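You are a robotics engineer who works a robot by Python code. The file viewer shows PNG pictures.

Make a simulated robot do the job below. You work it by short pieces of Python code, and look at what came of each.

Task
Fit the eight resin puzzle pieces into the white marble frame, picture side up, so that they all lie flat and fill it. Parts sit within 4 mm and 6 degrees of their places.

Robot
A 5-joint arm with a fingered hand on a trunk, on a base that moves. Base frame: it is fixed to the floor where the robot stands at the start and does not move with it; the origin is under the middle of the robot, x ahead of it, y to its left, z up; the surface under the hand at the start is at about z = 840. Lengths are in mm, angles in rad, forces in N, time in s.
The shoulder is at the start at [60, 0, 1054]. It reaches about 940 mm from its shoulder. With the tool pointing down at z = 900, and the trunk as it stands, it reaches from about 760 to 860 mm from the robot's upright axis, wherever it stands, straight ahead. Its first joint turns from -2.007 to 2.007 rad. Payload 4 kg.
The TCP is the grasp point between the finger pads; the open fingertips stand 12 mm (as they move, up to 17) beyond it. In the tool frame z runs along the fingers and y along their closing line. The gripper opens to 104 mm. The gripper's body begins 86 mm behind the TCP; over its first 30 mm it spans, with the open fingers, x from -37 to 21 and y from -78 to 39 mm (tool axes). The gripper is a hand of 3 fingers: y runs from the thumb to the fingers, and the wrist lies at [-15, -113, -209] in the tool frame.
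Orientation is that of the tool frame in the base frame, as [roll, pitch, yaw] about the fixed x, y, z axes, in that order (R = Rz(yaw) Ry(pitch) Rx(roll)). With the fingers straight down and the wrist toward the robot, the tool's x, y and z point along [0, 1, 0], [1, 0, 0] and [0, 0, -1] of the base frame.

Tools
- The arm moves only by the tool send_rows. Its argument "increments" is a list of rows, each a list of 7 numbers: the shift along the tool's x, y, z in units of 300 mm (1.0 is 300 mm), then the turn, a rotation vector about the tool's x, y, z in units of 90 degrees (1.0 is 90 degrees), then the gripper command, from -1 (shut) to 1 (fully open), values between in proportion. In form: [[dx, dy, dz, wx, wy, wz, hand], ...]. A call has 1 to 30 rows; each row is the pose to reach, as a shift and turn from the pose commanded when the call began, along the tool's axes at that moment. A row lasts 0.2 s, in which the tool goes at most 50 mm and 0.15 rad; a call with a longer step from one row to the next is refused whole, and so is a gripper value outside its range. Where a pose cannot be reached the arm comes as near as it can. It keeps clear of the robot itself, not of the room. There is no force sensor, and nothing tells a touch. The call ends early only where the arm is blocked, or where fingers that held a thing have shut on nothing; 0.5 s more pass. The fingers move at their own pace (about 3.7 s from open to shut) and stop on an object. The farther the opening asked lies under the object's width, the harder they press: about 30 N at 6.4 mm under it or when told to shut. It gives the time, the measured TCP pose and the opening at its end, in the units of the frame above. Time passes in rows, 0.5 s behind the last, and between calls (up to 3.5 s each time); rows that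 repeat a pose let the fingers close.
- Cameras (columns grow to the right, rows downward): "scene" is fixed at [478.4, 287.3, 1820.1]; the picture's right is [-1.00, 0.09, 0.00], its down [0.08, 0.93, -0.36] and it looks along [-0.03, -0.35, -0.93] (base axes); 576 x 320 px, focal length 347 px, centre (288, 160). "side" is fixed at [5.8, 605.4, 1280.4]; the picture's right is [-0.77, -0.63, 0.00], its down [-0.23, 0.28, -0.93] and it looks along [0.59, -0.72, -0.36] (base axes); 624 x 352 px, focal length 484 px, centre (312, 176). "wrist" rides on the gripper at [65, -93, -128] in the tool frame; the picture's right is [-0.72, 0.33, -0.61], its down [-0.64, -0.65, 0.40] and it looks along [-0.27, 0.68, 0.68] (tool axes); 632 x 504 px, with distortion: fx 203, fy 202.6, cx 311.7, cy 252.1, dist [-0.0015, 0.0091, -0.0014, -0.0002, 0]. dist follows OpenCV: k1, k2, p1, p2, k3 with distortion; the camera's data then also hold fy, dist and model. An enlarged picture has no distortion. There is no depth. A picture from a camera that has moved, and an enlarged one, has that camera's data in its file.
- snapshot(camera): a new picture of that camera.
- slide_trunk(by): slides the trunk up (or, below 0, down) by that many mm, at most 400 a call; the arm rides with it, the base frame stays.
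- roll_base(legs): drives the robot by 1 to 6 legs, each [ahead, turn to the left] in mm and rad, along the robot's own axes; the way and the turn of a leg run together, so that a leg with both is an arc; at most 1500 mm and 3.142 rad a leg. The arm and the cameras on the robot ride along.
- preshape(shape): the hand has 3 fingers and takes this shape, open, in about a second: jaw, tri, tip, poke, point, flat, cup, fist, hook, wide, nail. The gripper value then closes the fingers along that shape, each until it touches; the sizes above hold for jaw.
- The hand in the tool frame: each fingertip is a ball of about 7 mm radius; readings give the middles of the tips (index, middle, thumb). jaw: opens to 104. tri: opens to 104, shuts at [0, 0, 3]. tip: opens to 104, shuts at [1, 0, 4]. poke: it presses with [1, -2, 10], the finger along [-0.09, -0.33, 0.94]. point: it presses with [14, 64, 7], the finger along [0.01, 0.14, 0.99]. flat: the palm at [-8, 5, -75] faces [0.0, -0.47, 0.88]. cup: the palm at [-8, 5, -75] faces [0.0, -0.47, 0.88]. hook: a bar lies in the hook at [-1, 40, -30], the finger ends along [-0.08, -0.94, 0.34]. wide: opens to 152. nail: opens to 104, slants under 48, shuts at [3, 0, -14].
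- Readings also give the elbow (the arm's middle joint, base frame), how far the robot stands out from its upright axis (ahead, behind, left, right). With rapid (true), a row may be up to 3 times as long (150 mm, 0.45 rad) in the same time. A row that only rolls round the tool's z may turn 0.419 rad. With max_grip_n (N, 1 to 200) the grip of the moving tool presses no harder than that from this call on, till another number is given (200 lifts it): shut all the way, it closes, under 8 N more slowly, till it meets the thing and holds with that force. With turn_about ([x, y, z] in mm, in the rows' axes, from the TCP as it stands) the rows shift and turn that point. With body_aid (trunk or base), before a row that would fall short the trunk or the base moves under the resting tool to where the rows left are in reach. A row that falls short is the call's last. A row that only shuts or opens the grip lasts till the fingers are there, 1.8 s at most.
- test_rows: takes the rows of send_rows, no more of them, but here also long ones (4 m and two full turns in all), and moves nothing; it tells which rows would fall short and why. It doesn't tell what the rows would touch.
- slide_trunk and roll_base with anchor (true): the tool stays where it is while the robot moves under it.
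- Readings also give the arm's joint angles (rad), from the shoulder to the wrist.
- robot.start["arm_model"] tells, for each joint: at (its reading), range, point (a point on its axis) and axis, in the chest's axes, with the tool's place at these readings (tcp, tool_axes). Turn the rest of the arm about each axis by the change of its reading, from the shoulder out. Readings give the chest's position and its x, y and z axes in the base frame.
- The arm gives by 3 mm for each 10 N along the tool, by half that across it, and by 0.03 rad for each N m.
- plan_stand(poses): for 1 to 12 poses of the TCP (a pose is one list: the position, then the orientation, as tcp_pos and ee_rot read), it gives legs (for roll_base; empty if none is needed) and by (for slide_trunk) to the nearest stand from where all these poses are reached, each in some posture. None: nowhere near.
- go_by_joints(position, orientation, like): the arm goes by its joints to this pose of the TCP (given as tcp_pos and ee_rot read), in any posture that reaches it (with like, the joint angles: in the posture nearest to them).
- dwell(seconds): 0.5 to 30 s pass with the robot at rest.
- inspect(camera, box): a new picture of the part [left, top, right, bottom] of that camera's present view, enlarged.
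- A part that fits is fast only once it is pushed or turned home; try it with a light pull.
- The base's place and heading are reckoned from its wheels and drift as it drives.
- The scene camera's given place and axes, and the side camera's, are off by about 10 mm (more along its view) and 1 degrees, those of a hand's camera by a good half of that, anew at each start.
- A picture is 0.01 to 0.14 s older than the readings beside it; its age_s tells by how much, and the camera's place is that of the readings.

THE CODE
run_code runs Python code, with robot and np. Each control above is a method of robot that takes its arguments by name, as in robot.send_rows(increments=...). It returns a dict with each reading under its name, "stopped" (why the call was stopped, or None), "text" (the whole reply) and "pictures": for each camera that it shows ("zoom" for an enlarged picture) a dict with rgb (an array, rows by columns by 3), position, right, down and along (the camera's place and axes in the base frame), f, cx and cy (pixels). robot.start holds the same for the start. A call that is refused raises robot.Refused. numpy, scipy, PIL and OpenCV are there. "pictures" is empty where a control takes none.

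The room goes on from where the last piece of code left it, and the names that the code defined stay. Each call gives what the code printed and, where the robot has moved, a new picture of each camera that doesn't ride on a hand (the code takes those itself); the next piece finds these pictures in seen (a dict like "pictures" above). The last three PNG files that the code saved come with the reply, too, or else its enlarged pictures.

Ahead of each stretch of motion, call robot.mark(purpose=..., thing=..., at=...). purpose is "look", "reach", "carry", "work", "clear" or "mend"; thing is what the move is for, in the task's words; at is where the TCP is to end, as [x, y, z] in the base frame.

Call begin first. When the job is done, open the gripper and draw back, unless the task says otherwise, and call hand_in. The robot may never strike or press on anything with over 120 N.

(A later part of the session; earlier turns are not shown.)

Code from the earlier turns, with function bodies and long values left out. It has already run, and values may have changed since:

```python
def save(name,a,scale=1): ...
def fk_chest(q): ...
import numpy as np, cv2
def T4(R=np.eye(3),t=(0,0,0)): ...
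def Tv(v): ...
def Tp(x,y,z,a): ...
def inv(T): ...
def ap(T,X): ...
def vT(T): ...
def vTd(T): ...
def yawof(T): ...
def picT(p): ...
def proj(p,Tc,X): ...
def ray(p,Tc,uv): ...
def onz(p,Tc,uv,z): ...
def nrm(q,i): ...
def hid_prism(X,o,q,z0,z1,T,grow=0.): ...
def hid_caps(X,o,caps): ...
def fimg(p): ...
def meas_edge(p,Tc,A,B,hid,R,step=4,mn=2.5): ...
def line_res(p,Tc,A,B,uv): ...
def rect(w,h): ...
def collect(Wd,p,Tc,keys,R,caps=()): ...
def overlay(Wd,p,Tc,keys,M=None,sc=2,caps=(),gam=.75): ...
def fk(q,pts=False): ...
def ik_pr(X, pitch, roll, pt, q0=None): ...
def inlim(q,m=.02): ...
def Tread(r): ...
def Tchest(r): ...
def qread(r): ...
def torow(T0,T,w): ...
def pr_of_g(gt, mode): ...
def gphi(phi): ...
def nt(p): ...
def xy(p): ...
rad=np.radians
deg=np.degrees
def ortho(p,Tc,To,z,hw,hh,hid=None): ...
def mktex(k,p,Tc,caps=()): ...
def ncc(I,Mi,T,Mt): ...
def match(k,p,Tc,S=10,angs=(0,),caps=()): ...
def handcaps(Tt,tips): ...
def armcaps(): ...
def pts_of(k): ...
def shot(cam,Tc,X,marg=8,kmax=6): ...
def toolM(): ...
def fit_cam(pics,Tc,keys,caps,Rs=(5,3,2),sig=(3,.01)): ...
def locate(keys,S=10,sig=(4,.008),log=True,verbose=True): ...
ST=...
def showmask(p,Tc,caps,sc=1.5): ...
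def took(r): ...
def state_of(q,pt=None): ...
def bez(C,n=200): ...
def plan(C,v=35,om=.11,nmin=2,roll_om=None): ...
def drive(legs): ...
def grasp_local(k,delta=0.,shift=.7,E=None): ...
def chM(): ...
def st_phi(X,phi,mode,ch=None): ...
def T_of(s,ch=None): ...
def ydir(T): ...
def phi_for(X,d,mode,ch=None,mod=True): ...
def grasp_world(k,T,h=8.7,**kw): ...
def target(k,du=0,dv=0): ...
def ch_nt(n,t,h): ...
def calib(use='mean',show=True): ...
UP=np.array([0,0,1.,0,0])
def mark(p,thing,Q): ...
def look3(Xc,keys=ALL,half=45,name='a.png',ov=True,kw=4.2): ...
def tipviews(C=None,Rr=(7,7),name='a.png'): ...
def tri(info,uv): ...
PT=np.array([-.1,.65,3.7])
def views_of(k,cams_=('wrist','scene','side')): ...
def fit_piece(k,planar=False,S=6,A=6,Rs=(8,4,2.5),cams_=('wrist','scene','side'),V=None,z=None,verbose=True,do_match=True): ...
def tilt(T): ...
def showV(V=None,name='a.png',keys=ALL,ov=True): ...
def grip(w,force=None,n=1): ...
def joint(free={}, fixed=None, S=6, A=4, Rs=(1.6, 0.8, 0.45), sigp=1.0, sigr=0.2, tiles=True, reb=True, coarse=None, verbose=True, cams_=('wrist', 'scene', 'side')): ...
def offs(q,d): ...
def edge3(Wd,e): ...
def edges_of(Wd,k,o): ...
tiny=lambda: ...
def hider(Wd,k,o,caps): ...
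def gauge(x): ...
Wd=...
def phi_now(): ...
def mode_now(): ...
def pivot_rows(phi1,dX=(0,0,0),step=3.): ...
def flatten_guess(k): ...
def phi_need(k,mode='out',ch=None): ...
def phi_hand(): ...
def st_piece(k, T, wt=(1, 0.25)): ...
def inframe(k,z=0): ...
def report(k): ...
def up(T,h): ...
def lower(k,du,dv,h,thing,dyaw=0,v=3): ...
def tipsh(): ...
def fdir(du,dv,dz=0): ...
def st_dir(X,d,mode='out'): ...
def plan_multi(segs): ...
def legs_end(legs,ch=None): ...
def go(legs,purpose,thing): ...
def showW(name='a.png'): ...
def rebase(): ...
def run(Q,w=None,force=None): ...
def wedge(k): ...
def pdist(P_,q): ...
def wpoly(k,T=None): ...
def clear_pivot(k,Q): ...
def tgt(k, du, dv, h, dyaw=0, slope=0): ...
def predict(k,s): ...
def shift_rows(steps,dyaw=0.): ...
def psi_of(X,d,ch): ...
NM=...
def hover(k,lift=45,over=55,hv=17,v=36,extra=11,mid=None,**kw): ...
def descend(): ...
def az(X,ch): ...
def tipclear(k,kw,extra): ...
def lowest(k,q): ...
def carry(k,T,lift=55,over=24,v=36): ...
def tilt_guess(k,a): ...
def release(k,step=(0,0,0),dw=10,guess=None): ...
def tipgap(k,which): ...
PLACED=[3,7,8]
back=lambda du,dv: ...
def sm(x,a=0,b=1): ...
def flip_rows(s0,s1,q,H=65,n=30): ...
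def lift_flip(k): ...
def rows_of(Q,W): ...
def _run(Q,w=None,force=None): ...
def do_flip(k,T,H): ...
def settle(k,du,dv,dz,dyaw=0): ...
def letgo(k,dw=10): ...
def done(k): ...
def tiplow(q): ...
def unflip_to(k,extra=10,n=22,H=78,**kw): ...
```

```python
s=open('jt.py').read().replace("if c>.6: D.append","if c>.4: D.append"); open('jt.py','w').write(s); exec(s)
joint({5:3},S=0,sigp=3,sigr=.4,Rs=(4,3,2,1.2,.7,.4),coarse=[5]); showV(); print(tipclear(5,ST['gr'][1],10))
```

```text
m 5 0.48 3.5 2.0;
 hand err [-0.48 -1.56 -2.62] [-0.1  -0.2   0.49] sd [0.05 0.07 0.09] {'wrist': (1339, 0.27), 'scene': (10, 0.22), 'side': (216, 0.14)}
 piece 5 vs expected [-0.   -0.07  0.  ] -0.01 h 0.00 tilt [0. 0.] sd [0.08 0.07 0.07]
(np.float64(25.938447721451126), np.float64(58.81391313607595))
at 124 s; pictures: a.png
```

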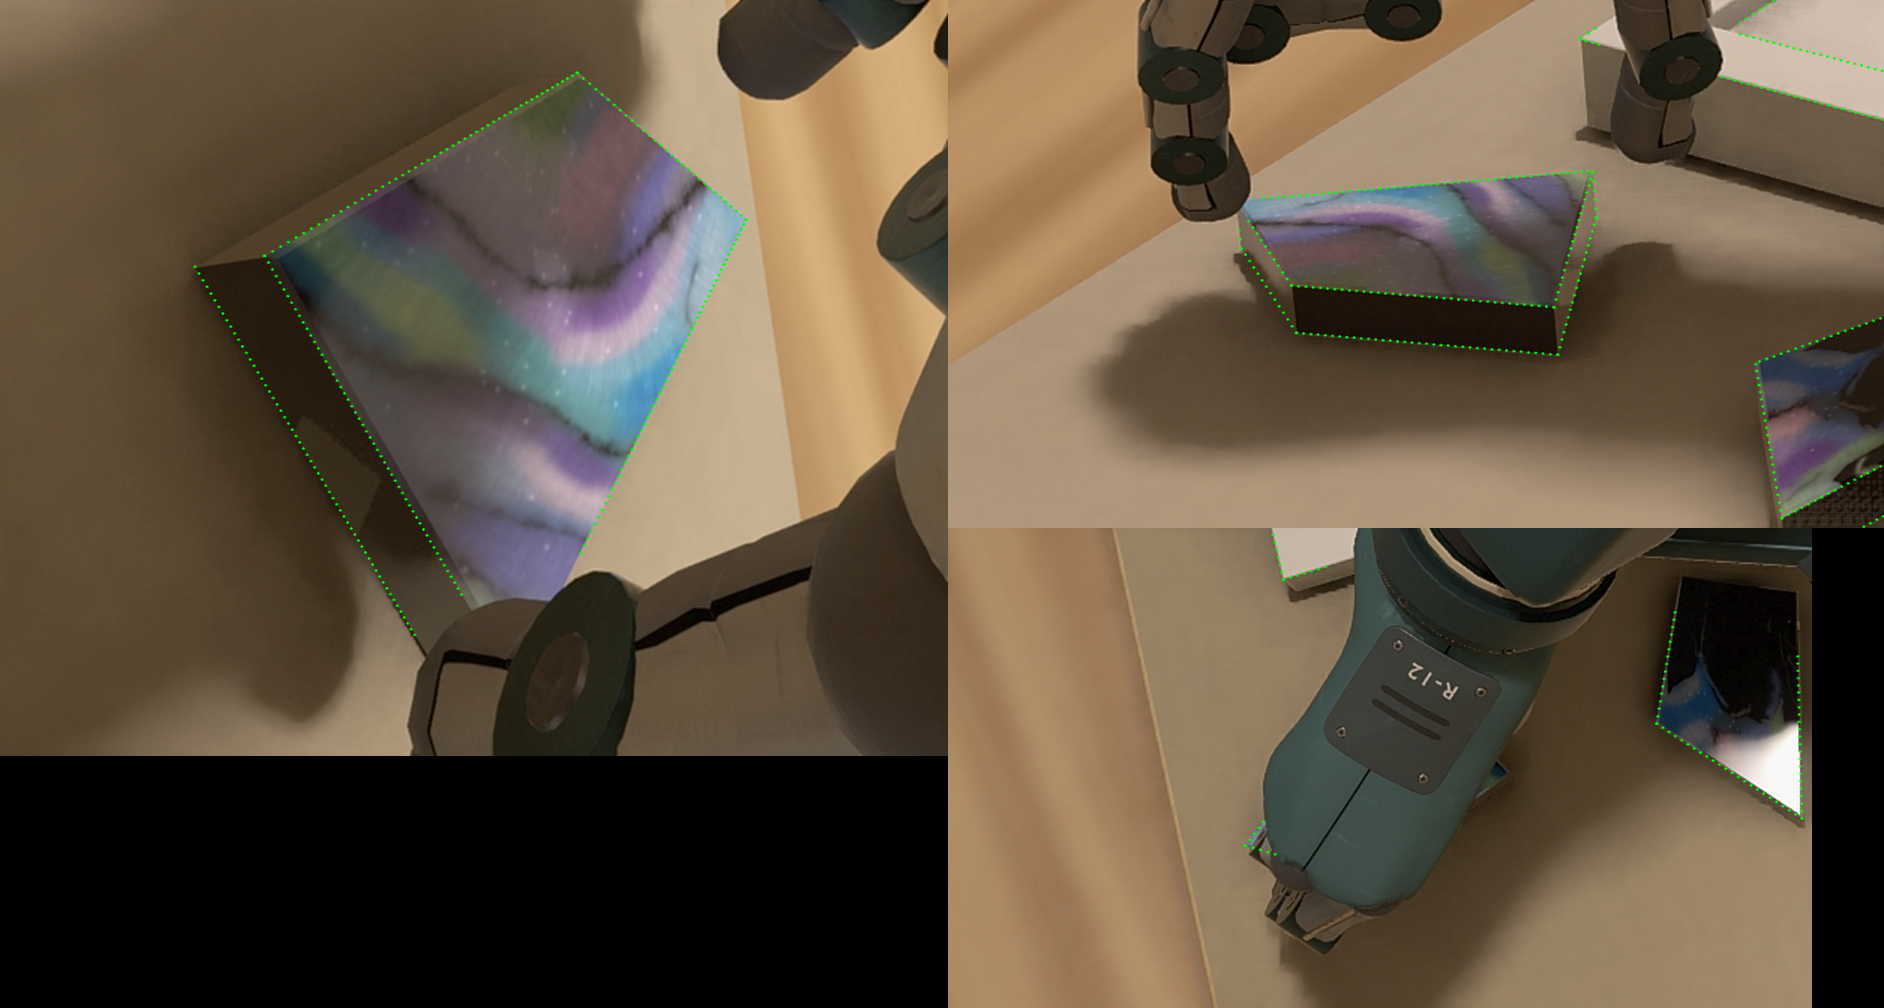

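```python
import inspect as _i
names=[n for n,v in list(globals().items()) if callable(v) and getattr(v,'__module__',None) in (None,'__main__','builtins') or (callable(v) and hasattr(v,'__code__') and v.__code__.co_filename.startswith('<'))]
print(names)
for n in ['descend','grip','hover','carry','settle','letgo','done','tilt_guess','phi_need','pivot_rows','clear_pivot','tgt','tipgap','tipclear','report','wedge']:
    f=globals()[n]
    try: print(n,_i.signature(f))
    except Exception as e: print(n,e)
print({k:(v if not hasattr(v,'shape') else 'arr') for k,v in ST.items()})
tipclear(5,ST['gr'][1],10)
```

```text
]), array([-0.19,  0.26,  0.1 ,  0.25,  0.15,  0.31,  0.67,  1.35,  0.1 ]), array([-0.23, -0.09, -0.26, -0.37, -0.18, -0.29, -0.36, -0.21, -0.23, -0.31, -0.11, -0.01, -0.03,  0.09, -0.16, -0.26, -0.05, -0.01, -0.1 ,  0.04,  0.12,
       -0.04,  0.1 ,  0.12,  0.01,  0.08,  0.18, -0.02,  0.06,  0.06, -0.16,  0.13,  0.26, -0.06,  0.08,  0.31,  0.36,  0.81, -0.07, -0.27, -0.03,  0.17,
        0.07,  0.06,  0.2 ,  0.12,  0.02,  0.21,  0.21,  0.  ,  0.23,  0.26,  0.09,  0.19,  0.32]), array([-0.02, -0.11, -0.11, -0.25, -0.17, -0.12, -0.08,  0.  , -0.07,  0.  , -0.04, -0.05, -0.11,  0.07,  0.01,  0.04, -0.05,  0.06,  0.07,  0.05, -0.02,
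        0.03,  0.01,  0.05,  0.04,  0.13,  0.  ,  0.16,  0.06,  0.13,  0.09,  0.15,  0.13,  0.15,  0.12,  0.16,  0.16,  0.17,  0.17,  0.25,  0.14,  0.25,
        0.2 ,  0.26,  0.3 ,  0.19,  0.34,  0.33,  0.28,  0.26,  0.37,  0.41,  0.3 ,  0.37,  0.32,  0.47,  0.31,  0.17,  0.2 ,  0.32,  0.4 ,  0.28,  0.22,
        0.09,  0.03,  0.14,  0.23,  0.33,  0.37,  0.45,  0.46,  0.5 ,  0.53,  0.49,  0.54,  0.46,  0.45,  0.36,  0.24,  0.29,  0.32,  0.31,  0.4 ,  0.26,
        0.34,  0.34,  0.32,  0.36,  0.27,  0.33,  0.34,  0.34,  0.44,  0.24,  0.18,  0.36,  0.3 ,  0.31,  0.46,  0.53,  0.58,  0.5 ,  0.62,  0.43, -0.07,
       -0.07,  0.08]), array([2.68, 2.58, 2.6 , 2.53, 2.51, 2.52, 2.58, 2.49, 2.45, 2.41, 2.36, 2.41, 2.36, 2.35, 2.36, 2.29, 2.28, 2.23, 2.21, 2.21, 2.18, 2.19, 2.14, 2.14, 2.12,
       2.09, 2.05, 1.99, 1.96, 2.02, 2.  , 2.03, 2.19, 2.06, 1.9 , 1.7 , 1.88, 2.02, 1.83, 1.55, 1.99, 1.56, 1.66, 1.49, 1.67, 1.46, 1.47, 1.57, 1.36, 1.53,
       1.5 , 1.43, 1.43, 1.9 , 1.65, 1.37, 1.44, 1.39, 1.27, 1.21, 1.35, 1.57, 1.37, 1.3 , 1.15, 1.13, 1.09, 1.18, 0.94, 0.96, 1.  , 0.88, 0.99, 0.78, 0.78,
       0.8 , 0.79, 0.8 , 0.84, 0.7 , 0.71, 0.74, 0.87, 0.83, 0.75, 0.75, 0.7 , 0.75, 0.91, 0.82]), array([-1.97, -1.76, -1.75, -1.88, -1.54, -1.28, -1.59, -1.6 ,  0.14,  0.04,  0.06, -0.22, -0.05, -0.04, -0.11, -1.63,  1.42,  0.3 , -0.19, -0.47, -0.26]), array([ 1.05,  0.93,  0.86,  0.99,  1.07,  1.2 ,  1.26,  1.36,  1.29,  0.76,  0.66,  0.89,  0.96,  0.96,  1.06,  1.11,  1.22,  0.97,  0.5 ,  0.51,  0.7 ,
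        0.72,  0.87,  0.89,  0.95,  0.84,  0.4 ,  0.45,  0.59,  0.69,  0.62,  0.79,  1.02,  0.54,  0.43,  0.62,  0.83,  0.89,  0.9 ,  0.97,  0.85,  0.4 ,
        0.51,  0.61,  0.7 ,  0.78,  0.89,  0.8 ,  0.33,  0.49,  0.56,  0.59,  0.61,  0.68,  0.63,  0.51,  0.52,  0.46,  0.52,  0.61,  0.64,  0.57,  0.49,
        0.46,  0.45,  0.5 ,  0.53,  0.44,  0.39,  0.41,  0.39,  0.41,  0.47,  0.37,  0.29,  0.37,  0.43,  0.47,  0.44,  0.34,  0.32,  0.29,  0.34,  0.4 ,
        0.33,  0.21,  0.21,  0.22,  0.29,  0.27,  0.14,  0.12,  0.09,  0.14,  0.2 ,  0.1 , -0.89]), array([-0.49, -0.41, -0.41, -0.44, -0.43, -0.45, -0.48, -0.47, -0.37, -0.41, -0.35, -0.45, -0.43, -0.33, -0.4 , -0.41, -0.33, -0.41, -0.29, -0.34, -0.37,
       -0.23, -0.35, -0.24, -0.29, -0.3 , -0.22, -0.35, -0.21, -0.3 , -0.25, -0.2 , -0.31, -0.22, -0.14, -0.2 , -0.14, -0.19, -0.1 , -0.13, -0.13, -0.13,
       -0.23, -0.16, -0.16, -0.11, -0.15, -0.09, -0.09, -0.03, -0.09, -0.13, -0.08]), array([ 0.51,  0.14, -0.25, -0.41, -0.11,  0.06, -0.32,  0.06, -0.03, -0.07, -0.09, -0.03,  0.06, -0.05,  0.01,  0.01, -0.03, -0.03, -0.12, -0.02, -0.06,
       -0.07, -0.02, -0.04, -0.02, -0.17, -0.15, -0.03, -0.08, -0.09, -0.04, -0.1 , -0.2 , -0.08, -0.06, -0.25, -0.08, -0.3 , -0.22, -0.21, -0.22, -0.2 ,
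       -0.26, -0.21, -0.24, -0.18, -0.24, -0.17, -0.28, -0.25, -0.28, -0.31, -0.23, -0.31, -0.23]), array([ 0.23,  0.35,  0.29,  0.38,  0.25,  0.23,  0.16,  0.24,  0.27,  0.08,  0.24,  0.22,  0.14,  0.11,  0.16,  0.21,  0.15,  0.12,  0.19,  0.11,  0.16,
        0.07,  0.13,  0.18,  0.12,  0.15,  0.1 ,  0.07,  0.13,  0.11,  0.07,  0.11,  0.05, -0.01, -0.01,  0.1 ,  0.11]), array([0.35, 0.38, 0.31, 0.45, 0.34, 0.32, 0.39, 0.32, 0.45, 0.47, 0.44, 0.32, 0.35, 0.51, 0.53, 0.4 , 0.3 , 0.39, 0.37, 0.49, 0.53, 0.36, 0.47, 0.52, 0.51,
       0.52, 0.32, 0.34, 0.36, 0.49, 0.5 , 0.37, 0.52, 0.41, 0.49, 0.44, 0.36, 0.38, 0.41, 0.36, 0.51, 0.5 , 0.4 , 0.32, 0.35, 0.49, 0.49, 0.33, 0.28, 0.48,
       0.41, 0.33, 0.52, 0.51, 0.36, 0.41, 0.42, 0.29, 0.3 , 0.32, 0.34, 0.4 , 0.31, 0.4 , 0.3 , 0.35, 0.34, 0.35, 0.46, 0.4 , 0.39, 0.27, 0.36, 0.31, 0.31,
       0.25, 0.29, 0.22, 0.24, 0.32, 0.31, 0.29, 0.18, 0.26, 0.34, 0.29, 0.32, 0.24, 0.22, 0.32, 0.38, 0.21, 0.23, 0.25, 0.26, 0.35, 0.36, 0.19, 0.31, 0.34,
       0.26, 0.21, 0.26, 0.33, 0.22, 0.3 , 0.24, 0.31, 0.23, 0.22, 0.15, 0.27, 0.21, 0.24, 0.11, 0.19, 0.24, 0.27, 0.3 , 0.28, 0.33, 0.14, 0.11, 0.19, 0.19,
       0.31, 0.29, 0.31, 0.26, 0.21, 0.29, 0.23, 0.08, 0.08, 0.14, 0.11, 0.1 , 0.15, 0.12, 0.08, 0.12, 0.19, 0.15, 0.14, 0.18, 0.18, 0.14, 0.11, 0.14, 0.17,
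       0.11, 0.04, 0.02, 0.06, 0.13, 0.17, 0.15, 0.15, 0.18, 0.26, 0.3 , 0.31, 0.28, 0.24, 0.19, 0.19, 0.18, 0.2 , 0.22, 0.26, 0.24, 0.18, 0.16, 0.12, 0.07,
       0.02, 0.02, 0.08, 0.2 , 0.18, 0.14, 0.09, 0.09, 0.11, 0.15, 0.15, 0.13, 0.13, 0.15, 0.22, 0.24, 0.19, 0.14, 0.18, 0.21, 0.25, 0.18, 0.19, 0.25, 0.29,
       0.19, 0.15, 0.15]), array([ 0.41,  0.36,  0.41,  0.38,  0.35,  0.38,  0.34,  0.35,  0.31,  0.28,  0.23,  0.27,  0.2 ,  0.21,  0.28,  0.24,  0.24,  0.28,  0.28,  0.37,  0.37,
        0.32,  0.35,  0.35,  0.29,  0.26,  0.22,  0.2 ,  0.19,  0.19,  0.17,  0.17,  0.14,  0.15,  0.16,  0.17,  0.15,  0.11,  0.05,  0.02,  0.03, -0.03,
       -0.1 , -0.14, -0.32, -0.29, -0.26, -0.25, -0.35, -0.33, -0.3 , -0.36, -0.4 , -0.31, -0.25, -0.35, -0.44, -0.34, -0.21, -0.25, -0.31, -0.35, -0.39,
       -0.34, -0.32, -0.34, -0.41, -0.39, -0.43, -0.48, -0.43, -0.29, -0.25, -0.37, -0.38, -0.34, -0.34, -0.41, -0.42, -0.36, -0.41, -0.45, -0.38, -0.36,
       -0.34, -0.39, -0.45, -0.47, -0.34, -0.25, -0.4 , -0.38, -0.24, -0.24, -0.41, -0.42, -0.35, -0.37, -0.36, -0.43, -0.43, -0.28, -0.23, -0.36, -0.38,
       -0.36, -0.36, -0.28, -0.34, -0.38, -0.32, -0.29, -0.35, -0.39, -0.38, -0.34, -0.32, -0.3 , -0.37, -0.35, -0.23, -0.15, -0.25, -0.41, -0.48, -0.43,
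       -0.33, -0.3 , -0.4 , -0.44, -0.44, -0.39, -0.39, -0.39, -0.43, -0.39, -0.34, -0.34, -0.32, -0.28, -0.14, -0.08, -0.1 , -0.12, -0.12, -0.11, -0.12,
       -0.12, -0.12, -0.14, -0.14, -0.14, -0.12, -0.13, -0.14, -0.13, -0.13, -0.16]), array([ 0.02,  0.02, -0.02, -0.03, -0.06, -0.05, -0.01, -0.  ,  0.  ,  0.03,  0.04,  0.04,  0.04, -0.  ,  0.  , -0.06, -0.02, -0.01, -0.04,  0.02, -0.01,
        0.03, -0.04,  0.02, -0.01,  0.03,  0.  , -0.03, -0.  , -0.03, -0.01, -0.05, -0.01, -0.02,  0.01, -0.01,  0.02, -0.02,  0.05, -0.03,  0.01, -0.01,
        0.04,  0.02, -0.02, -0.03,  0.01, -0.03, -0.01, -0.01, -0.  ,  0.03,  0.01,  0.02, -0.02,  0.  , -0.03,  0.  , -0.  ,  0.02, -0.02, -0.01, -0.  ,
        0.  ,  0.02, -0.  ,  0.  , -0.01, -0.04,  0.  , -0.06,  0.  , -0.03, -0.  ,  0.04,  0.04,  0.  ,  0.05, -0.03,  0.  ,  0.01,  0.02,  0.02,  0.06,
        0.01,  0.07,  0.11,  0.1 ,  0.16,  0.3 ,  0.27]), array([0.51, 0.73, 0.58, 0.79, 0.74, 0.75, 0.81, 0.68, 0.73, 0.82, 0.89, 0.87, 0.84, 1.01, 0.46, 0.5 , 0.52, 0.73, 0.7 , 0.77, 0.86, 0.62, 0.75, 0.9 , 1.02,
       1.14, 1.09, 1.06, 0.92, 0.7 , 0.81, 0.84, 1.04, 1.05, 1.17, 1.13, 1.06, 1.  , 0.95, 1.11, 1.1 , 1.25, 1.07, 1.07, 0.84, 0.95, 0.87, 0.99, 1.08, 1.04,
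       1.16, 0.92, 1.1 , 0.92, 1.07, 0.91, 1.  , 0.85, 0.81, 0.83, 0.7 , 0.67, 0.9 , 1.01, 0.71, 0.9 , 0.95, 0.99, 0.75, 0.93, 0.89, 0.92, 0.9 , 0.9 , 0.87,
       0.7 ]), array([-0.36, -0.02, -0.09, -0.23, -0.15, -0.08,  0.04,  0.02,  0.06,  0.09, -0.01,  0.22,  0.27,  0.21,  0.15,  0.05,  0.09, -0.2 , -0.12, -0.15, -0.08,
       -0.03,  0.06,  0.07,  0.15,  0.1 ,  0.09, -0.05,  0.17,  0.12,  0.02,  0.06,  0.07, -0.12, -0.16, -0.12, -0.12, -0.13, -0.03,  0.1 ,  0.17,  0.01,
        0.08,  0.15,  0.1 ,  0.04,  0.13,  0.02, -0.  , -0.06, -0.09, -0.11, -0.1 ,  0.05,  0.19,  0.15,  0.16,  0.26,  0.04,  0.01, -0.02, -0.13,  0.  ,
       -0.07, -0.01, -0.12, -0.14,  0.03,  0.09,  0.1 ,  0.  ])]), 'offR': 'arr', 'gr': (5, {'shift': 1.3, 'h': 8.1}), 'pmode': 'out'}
at 124 s; pictures: none, as the robot has not moved
```

```python
import types
fn=[n for n,v in list(globals().items()) if isinstance(v,types.FunctionType) and v.__globals__ is globals()]
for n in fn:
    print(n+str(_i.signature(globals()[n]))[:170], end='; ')
print()
print(list(ST.keys()))
print(tipclear(5,ST['gr'][1],10))
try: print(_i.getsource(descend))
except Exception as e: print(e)
```

```text
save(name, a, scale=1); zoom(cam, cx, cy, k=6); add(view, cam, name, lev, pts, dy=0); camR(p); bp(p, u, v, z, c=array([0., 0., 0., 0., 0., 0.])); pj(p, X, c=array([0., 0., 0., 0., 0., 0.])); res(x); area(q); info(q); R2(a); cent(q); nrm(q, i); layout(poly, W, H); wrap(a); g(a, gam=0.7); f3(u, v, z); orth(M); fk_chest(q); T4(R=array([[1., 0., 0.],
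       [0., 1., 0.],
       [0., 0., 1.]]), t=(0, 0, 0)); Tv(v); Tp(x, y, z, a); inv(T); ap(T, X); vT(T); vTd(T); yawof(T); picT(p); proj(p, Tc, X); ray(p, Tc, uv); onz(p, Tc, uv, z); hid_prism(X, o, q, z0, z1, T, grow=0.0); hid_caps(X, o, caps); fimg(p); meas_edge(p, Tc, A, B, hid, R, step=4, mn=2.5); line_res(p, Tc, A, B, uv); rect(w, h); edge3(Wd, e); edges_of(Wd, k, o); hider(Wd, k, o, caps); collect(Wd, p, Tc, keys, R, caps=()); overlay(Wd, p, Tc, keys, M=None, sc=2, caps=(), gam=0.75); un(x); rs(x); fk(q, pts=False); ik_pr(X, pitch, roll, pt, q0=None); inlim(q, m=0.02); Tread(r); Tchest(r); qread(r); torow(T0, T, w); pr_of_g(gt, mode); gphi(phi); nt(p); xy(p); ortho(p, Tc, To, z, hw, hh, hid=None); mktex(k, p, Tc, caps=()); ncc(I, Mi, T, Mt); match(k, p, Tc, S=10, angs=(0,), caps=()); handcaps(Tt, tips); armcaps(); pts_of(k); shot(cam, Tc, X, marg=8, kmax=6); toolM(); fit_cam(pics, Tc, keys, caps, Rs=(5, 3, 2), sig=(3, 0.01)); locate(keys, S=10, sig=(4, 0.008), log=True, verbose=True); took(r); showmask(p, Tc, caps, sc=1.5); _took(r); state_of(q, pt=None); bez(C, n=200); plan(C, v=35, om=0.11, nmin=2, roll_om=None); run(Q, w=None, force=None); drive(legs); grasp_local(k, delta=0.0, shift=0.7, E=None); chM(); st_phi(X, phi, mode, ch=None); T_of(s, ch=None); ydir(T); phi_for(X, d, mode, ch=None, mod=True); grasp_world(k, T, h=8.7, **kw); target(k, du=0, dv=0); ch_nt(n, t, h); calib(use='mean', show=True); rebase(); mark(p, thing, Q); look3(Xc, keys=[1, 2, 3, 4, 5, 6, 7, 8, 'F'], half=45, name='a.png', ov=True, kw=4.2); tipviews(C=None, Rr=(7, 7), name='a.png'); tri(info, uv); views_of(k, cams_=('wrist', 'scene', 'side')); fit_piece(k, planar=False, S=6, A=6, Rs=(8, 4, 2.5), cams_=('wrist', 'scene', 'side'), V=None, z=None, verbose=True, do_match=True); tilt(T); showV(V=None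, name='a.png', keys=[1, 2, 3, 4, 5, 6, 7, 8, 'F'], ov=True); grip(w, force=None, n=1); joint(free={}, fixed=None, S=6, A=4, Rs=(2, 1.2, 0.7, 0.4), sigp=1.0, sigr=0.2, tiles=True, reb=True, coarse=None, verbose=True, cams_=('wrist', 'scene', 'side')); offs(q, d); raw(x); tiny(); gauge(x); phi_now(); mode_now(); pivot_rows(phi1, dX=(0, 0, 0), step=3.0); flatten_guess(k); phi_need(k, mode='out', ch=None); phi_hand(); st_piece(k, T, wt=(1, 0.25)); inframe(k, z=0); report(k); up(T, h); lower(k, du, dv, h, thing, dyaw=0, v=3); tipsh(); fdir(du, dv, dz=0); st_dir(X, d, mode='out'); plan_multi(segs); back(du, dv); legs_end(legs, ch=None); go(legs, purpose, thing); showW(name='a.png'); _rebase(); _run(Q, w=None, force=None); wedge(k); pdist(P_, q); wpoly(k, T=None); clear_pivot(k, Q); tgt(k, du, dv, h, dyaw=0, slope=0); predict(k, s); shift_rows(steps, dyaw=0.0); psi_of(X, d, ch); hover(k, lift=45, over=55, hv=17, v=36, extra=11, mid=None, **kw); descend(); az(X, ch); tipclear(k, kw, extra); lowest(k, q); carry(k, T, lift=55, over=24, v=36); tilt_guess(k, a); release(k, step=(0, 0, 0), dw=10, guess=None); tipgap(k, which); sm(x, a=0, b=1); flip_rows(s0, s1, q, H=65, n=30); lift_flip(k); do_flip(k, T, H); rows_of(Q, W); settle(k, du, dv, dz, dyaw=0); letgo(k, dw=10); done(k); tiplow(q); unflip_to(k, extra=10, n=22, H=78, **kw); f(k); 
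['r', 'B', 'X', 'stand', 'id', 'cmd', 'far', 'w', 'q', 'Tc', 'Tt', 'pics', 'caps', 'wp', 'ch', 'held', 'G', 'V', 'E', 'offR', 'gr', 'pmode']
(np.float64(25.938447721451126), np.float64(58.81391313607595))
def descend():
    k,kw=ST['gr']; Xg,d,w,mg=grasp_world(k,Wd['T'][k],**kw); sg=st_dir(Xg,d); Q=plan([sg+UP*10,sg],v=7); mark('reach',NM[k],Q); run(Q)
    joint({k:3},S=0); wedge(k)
at 124 s; pictures: none, as the robot has not moved
```

```python
descend(); showV()
print(NM)
```

```text
t 125.5 stopped None tcp [625.3, 141.5, 860.3] w 72.5 tips [[-0.5, 41.2, 3.9], [-8.5, -4.2, -47.9], [0.0, -42.2, 2.4]]
  rows 5 read-cmd [ 1.66  0.69 -1.01] dq [-0.08  0.16 -0.44  0.54 -0.48] chest z 1153.8

 hand err [-1.02  0.41  0.17] [-0.35 -0.09 -0.04] sd [0.07 0.06 0.08] {'wrist': (1346, 0.42), 'scene': (15, 0.31), 'side': (203, 0.15)}
 piece 5 vs expected [0.03 0.06 0.  ] -0.05 h 0.00 tilt [0. 0.] sd [0.08 0.07 0.07]
contact line toward wide end of COM 0.24 height 8.27 along -0.31 off bisector 0.0
{3: 'resin puzzle piece (first corner)', 7: 'resin puzzle piece (second corner)', 8: 'resin puzzle piece (second row, far)', 2: 'resin puzzle piece (second row, near)', 5: 'resin puzzle piece (third row, near)', 1: 'resin puzzle piece (third row, far)', 6: 'resin puzzle piece (third corner)', 4: 'resin puzzle piece (last corner)'}
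at 126 s; pictures: scene, side, a.png
```

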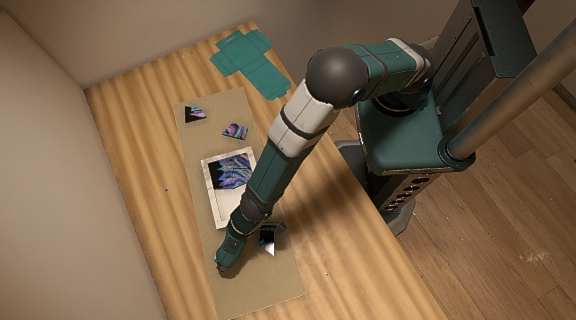

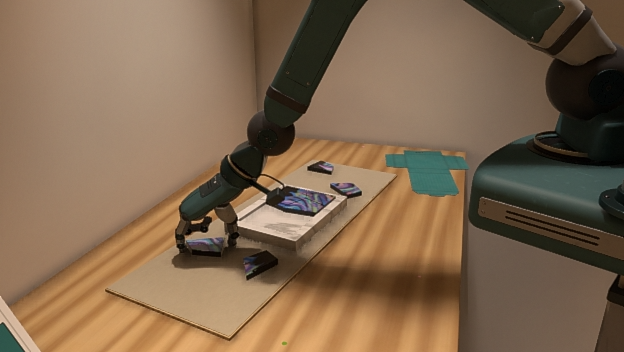

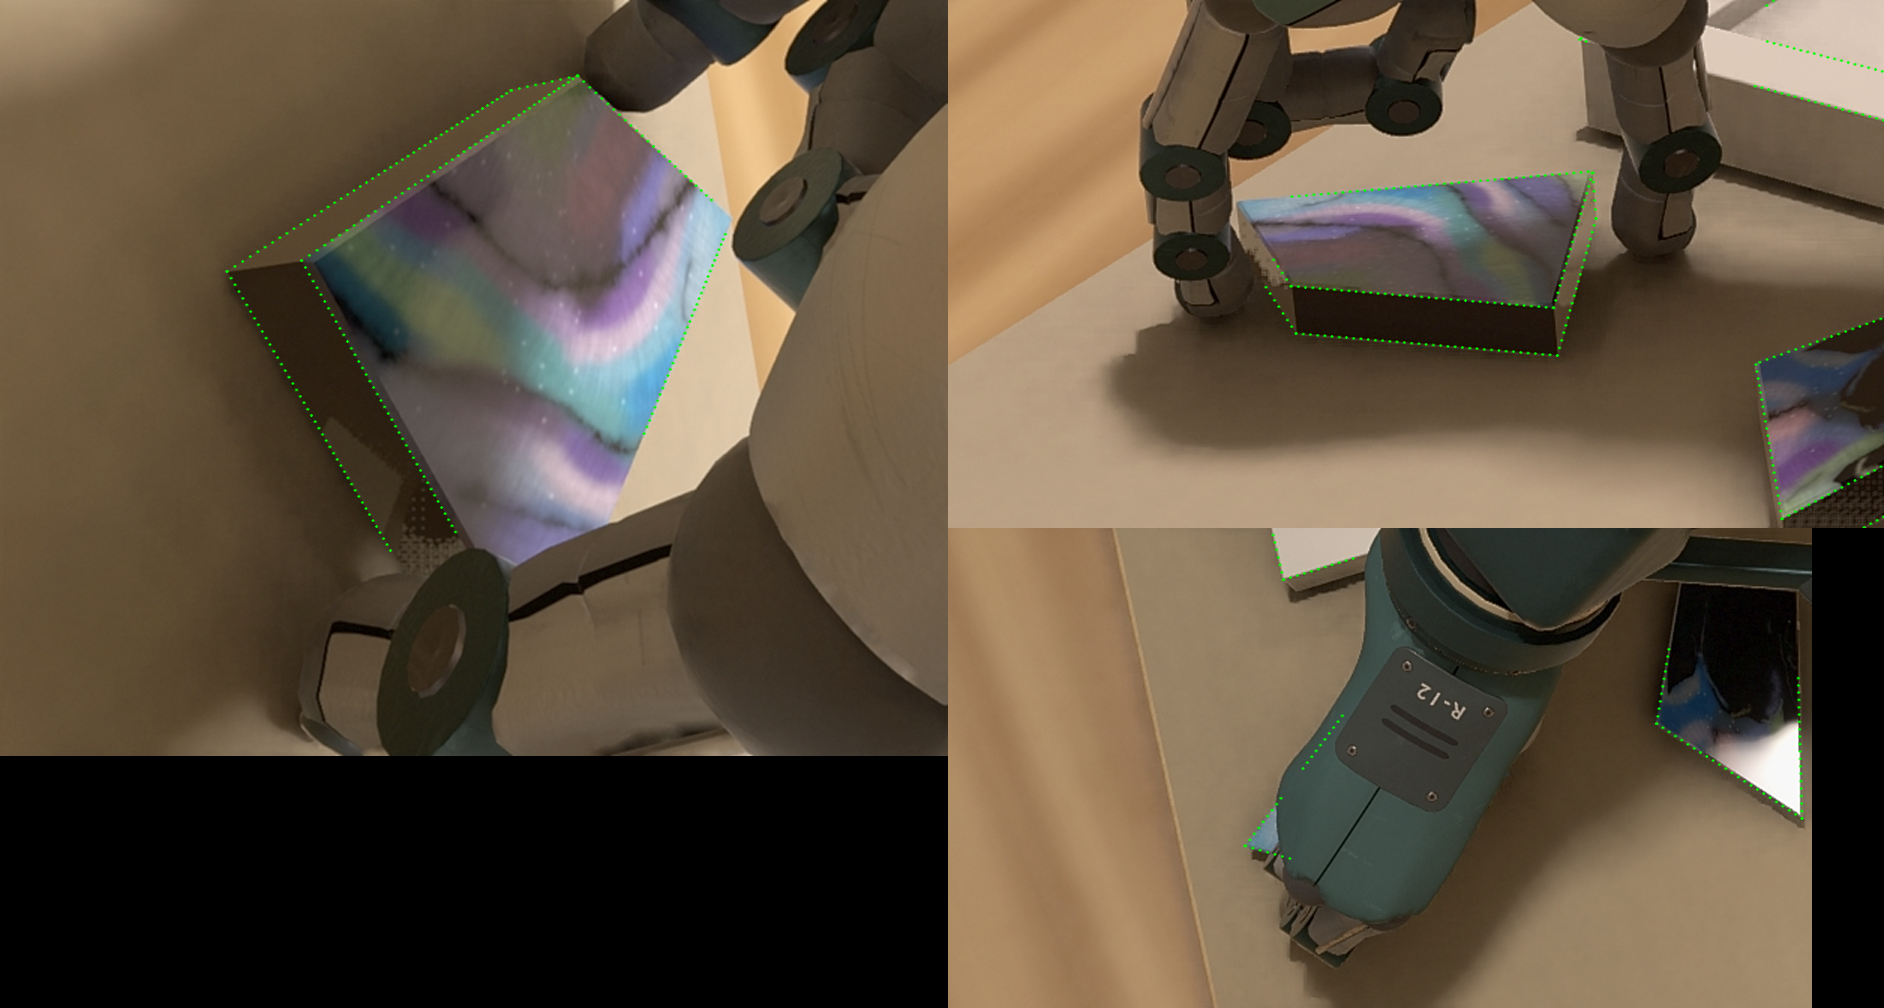

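```python
k=5
r=grip(0,5); ST['held']=k; ST['G']=inv(toolM())@Wd['T'][k]
pn=phi_need(k); print('need',deg(pn),'now',deg(phi_now()))
Q=pivot_rows(pn-rad(9),[0,0,8.2-(ap(toolM(),PT)[2]-Wd['zm'])],step=4); cl=clear_pivot(k,Q); print(cl,len(Q))
assert min(cl.values())>3 and r['gripper_width']>50
mark('carry',NM[k]+', turned on the mat',Q); run(Q); flatten_guess(k); joint({k:6},A=5,S=6); wedge(k); showV()
print('need',deg(phi_need(k)),'have',deg(phi_hand()))
```

```text
t 127.2 stopped None tcp [625.2, 141.5, 860.3] w 54.8 tips [[0.8, 35.0, 4.3], [-9.0, -4.3, -51.5], [-0.6, -33.7, 3.5]]
  rows 1 read-cmd [ 1.56  0.69 -1.01] dq [-0.08  0.16 -0.44  0.54 -0.48] chest z 1153.8
need 3.288846677053233 now 15.962931857089856
{6: 43.4, 'F': 28.9} 7
t 129.0 stopped None tcp [626.1, 139.3, 861.7] w 54.4 tips [[0.8, 35.0, 4.3], [-9.0, -4.0, -56.2], [-0.6, -33.7, 3.5]]
  rows 7 read-cmd [ 1.65 -0.88  0.29] dq [-0.01  0.1  -0.23  0.23 -0.73] chest z 1153.8
 m 5 wrist 0.7 2.0 0.0 3.0;
 hand err [-0.17 -0.35  1.01] [-0.06 -0.06  0.15] sd [0.12 0.05 0.15] {'wrist': (643, 0.18), 'scene': (43, 0.18), 'side': (145, 0.12)}
 piece 5 vs expected [-0.02 -0.62  0.93] 1.64 h 0.86 tilt [ 2.27 -0.24] sd [0.15 0.13 0.1  0.14 0.08 0.08]
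 pinch in piece [-1.69  1.42  8.26] phi in hand -3.36
contact line toward wide end of COM -0.40 height 8.26 along -0.27 off bisector -1.5
need 2.053689840587541 have -3.357246426370833
at 129 s; pictures: scene, side, a.png
```

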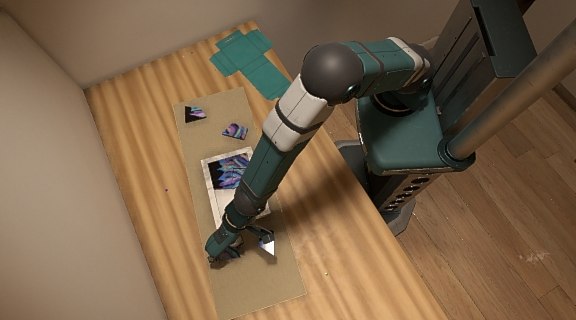

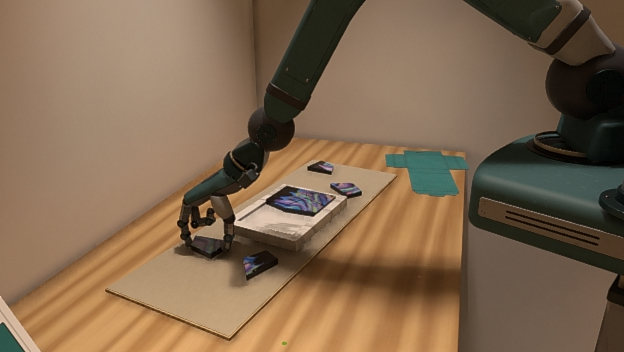

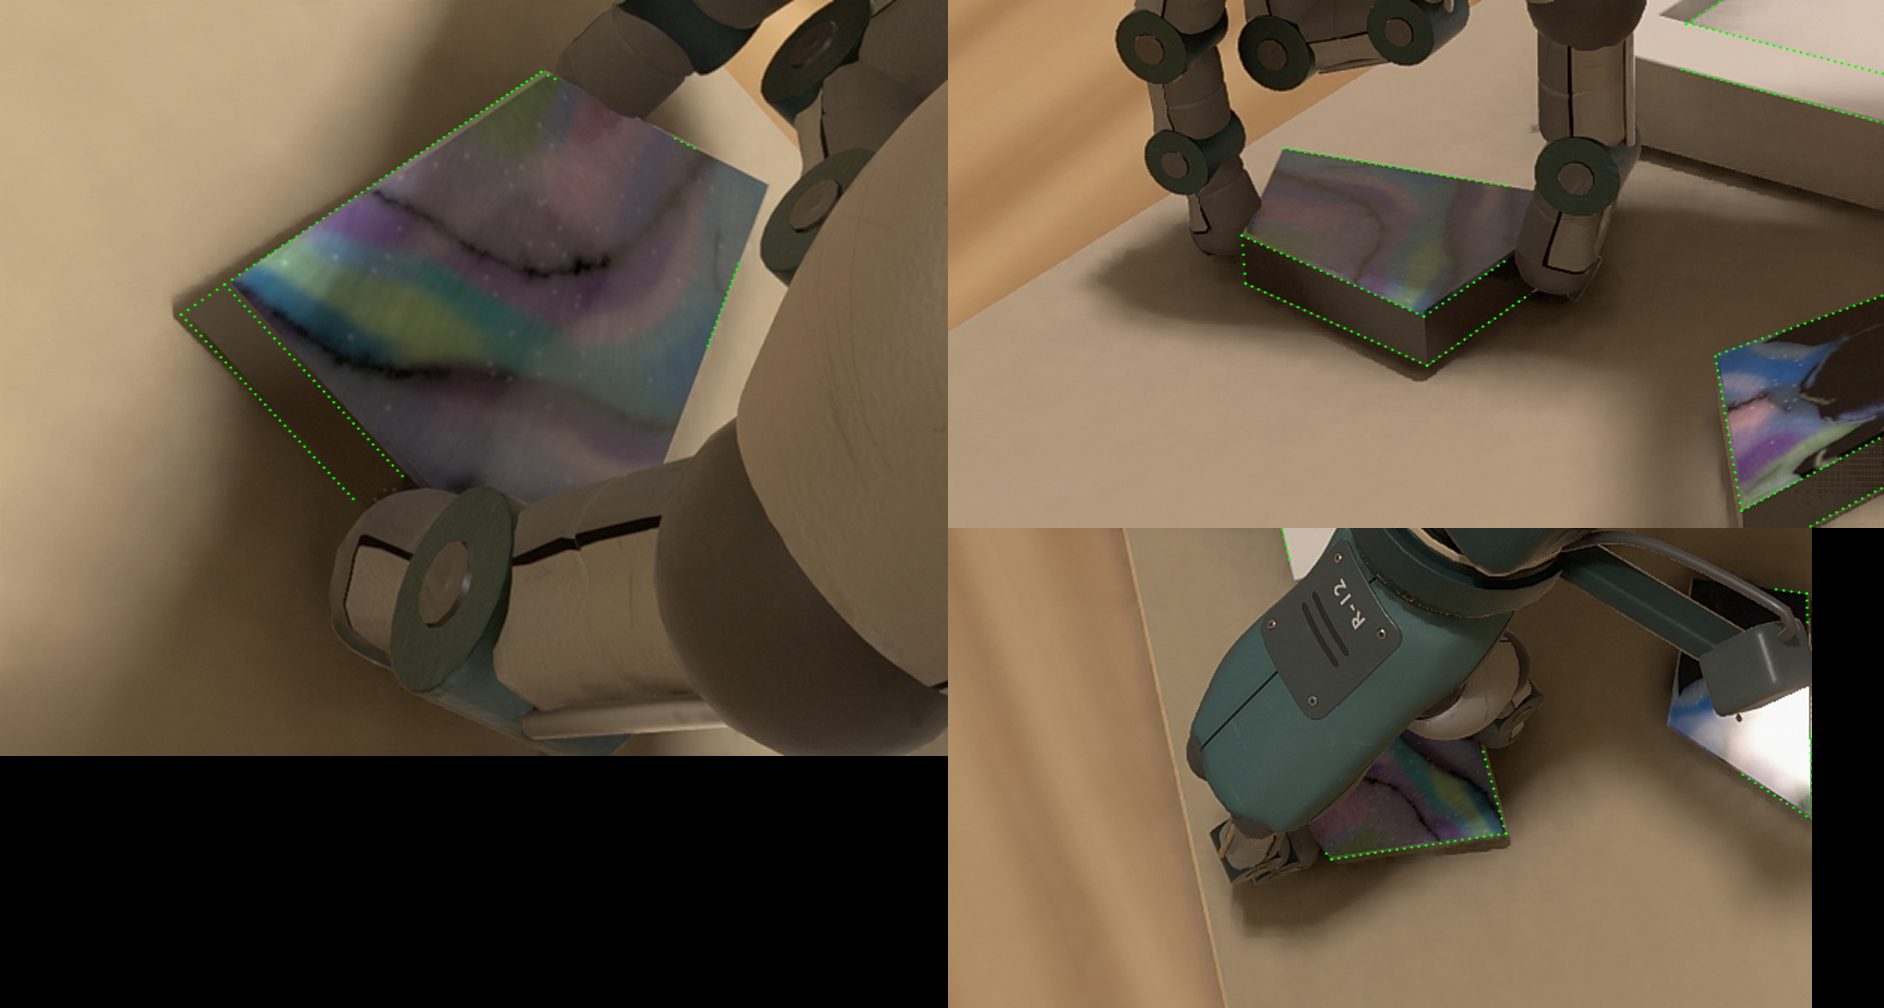

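```python
def layoutpic(extra={},name='lay.png'):
    im=np.full((760,1060,3),255,np.uint8); Fi=inv(Wd['T']['F'])
    px=lambda P:np.c_[530-P[:,1]*5.5,380-P[:,0]*5.5].round().astype(np.int32)
    cv2.polylines(im,[px(np.array([[-60.07,-89.93],[60.07,-89.93],[60.07,89.93],[-60.07,89.93]]))],True,(0,0,0),1)
    for j in range(1,9):
        T=extra.get(j,Wd['T'][j] if j in PLACED else target(j)); P=ap(Fi@T,np.c_[Wd['shape'][j],np.zeros(4)])
        cv2.polylines(im,[px(P)],True,(200,0,0) if j in PLACED else (0,0,220),1,cv2.LINE_AA); c=px(P.mean(0)[None])[0]; cv2.putText(im,str(j),tuple(int(a) for a in c),0,1,(0,0,0),2)
        print(j,P[:,:2].round(1).tolist())
    save(name,im)
layoutpic()
tilt_guess(5,5.3)
for sl in (0,-3,-4.5):
    s1=st_piece(5,tgt(5,0.8,3,13.5,slope=sl),wt=(1,.05)); predict(5,s1)
```

```text
1 [[59.5, -5.2], [10.4, 7.4], [-7.2, 40.8], [59.5, 52.5]]
2 [[9.1, 7.6], [-10.5, -49.5], [-59.7, -35.6], [-59.8, -2.3]]
3 [[59.6, -89.8], [8.4, -89.7], [-9.1, -51.5], [59.8, -40.0]]
4 [[13.4, 89.3], [-8.0, 41.8], [-59.5, 51.7], [-59.5, 89.4]]
5 [[-59.5, -2.2], [-59.4, 50.8], [-8.3, 40.9], [9.2, 7.7]]
6 [[59.6, 89.3], [59.5, 53.5], [-7.2, 41.6], [14.4, 89.3]]
7 [[-59.3, -89.8], [-59.2, -37.9], [-10.0, -51.7], [7.4, -89.9]]
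8 [[10.8, 5.3], [59.9, -7.4], [59.8, -39.7], [-8.9, -51.4]]
P5 off nominal [ 0.8  3.  13.5] yaw 0.00 corner h [13.48 13.54 13.51 13.47] gaps [('wall-1+0', [1.33, 1.45]), (2, [2.97, 2.89])]
tip bottoms (index, thumb) u,v,h [  2.35  35.53  14.54 -65.65  20.72  14.49]
P5 off nominal [ 0.8   2.98 13.5 ] yaw -0.01 corner h [15.11 14.7  12.18 11.55] gaps [('wall-1+0', [1.37, 1.49]), (2, [2.94, 2.88])]
tip bottoms (index, thumb) u,v,h [  2.7   35.56  12.78 -65.15  20.79  16.28]
P5 off nominal [ 0.81  2.98 13.5 ] yaw -0.03 corner h [15.92 15.29 11.52 10.59] gaps [('wall-1+0', [1.42, 1.54]), (2, [2.92, 2.88])]
tip bottoms (index, thumb) u,v,h [  2.85  35.57  11.89 -64.86  20.84  17.17]
at 129 s; pictures: lay.png
```

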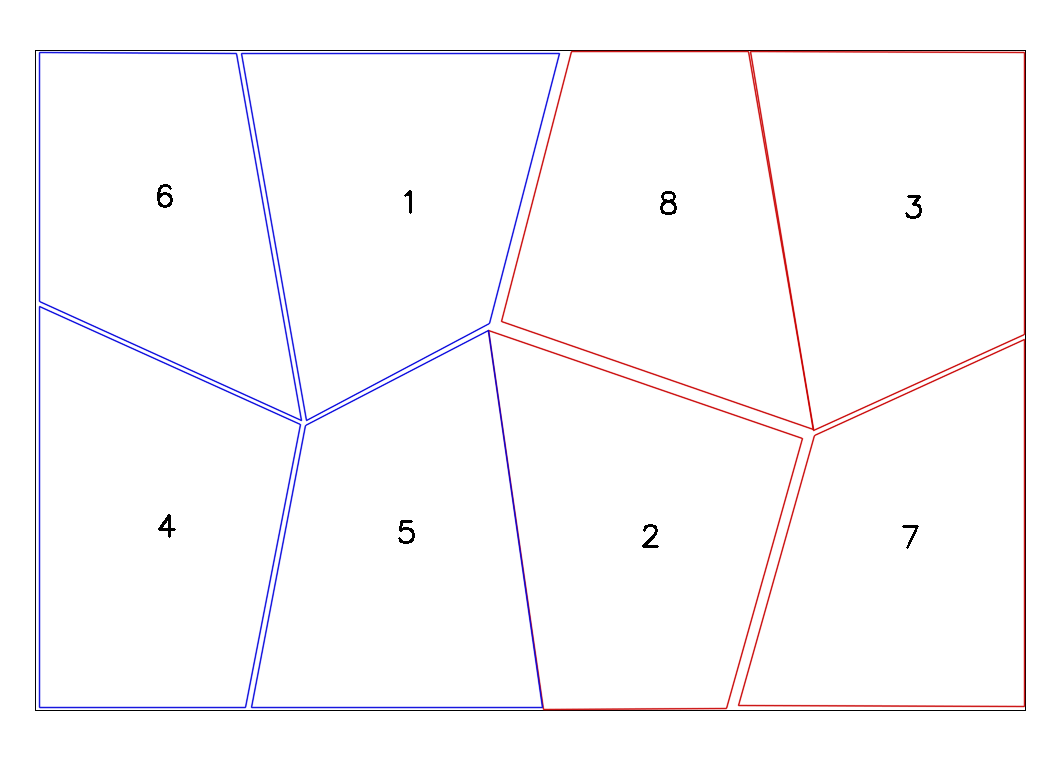

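```python
carry(5,tgt(5,0.8,3.5,14,slope=-3),lift=50,over=20)
```

```text
P5 off nominal [ 0.8   3.49 14.  ] yaw -0.01 corner h [15.6  15.22 12.69 12.04] gaps [('wall-1+0', [1.37, 1.49]), (2, [3.44, 3.37])]
tip bottoms (index, thumb) u,v,h [  2.7   36.06  13.28 -65.15  21.29  16.79]
[(10, 172), (28, 162), (38, 136), (42, 108), (42, 81), (39, 54), (35, 36), (28, 29)]
t 131.0 stopped None tcp [561.3, -18.4, 890.7] w 54.9 tips [[-0.1, 34.8, 4.6], [-9.0, -2.4, -57.1], [-0.6, -33.7, 3.5]]
  rows 8 read-cmd [1.47 0.1  0.21] dq [-0.04  0.08 -0.27  0.21 -0.41] chest z 1153.8
 m 5 wrist 0.73 -0.5 0.5 -3.0;
 hand err [-0.65  2.28  0.27] [-0.22 -0.1  -0.35] sd [0.07 0.06 0.06] {'wrist': (1344, 0.21), 'scene': (59, 0.16), 'side': (134, 0.31)}
 piece 5 vs expected [-0.5   2.74  0.24] -1.75 h 30.23 tilt [2.93 3.7 ] sd [0.14 0.09 0.11 0.17 0.08 0.09]
 pinch in piece [-1.99  1.03  8.19] phi in hand 4.8
contact line toward wide end of COM -0.42 height 8.19 along -0.73 off bisector -0.2
P5 off nominal [ 0.85  6.29 14.24] yaw -1.71 corner h [15.46 17.28 13.11 10.66] gaps [('wall-1+0', [0.69, 2.45]), (2, [5.17, 7.05])]
tip bottoms (index, thumb) u,v,h [  2.81  38.26  13.52 -65.63  23.82  17.09]
at 131 s; pictures: scene, side, a.png
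```

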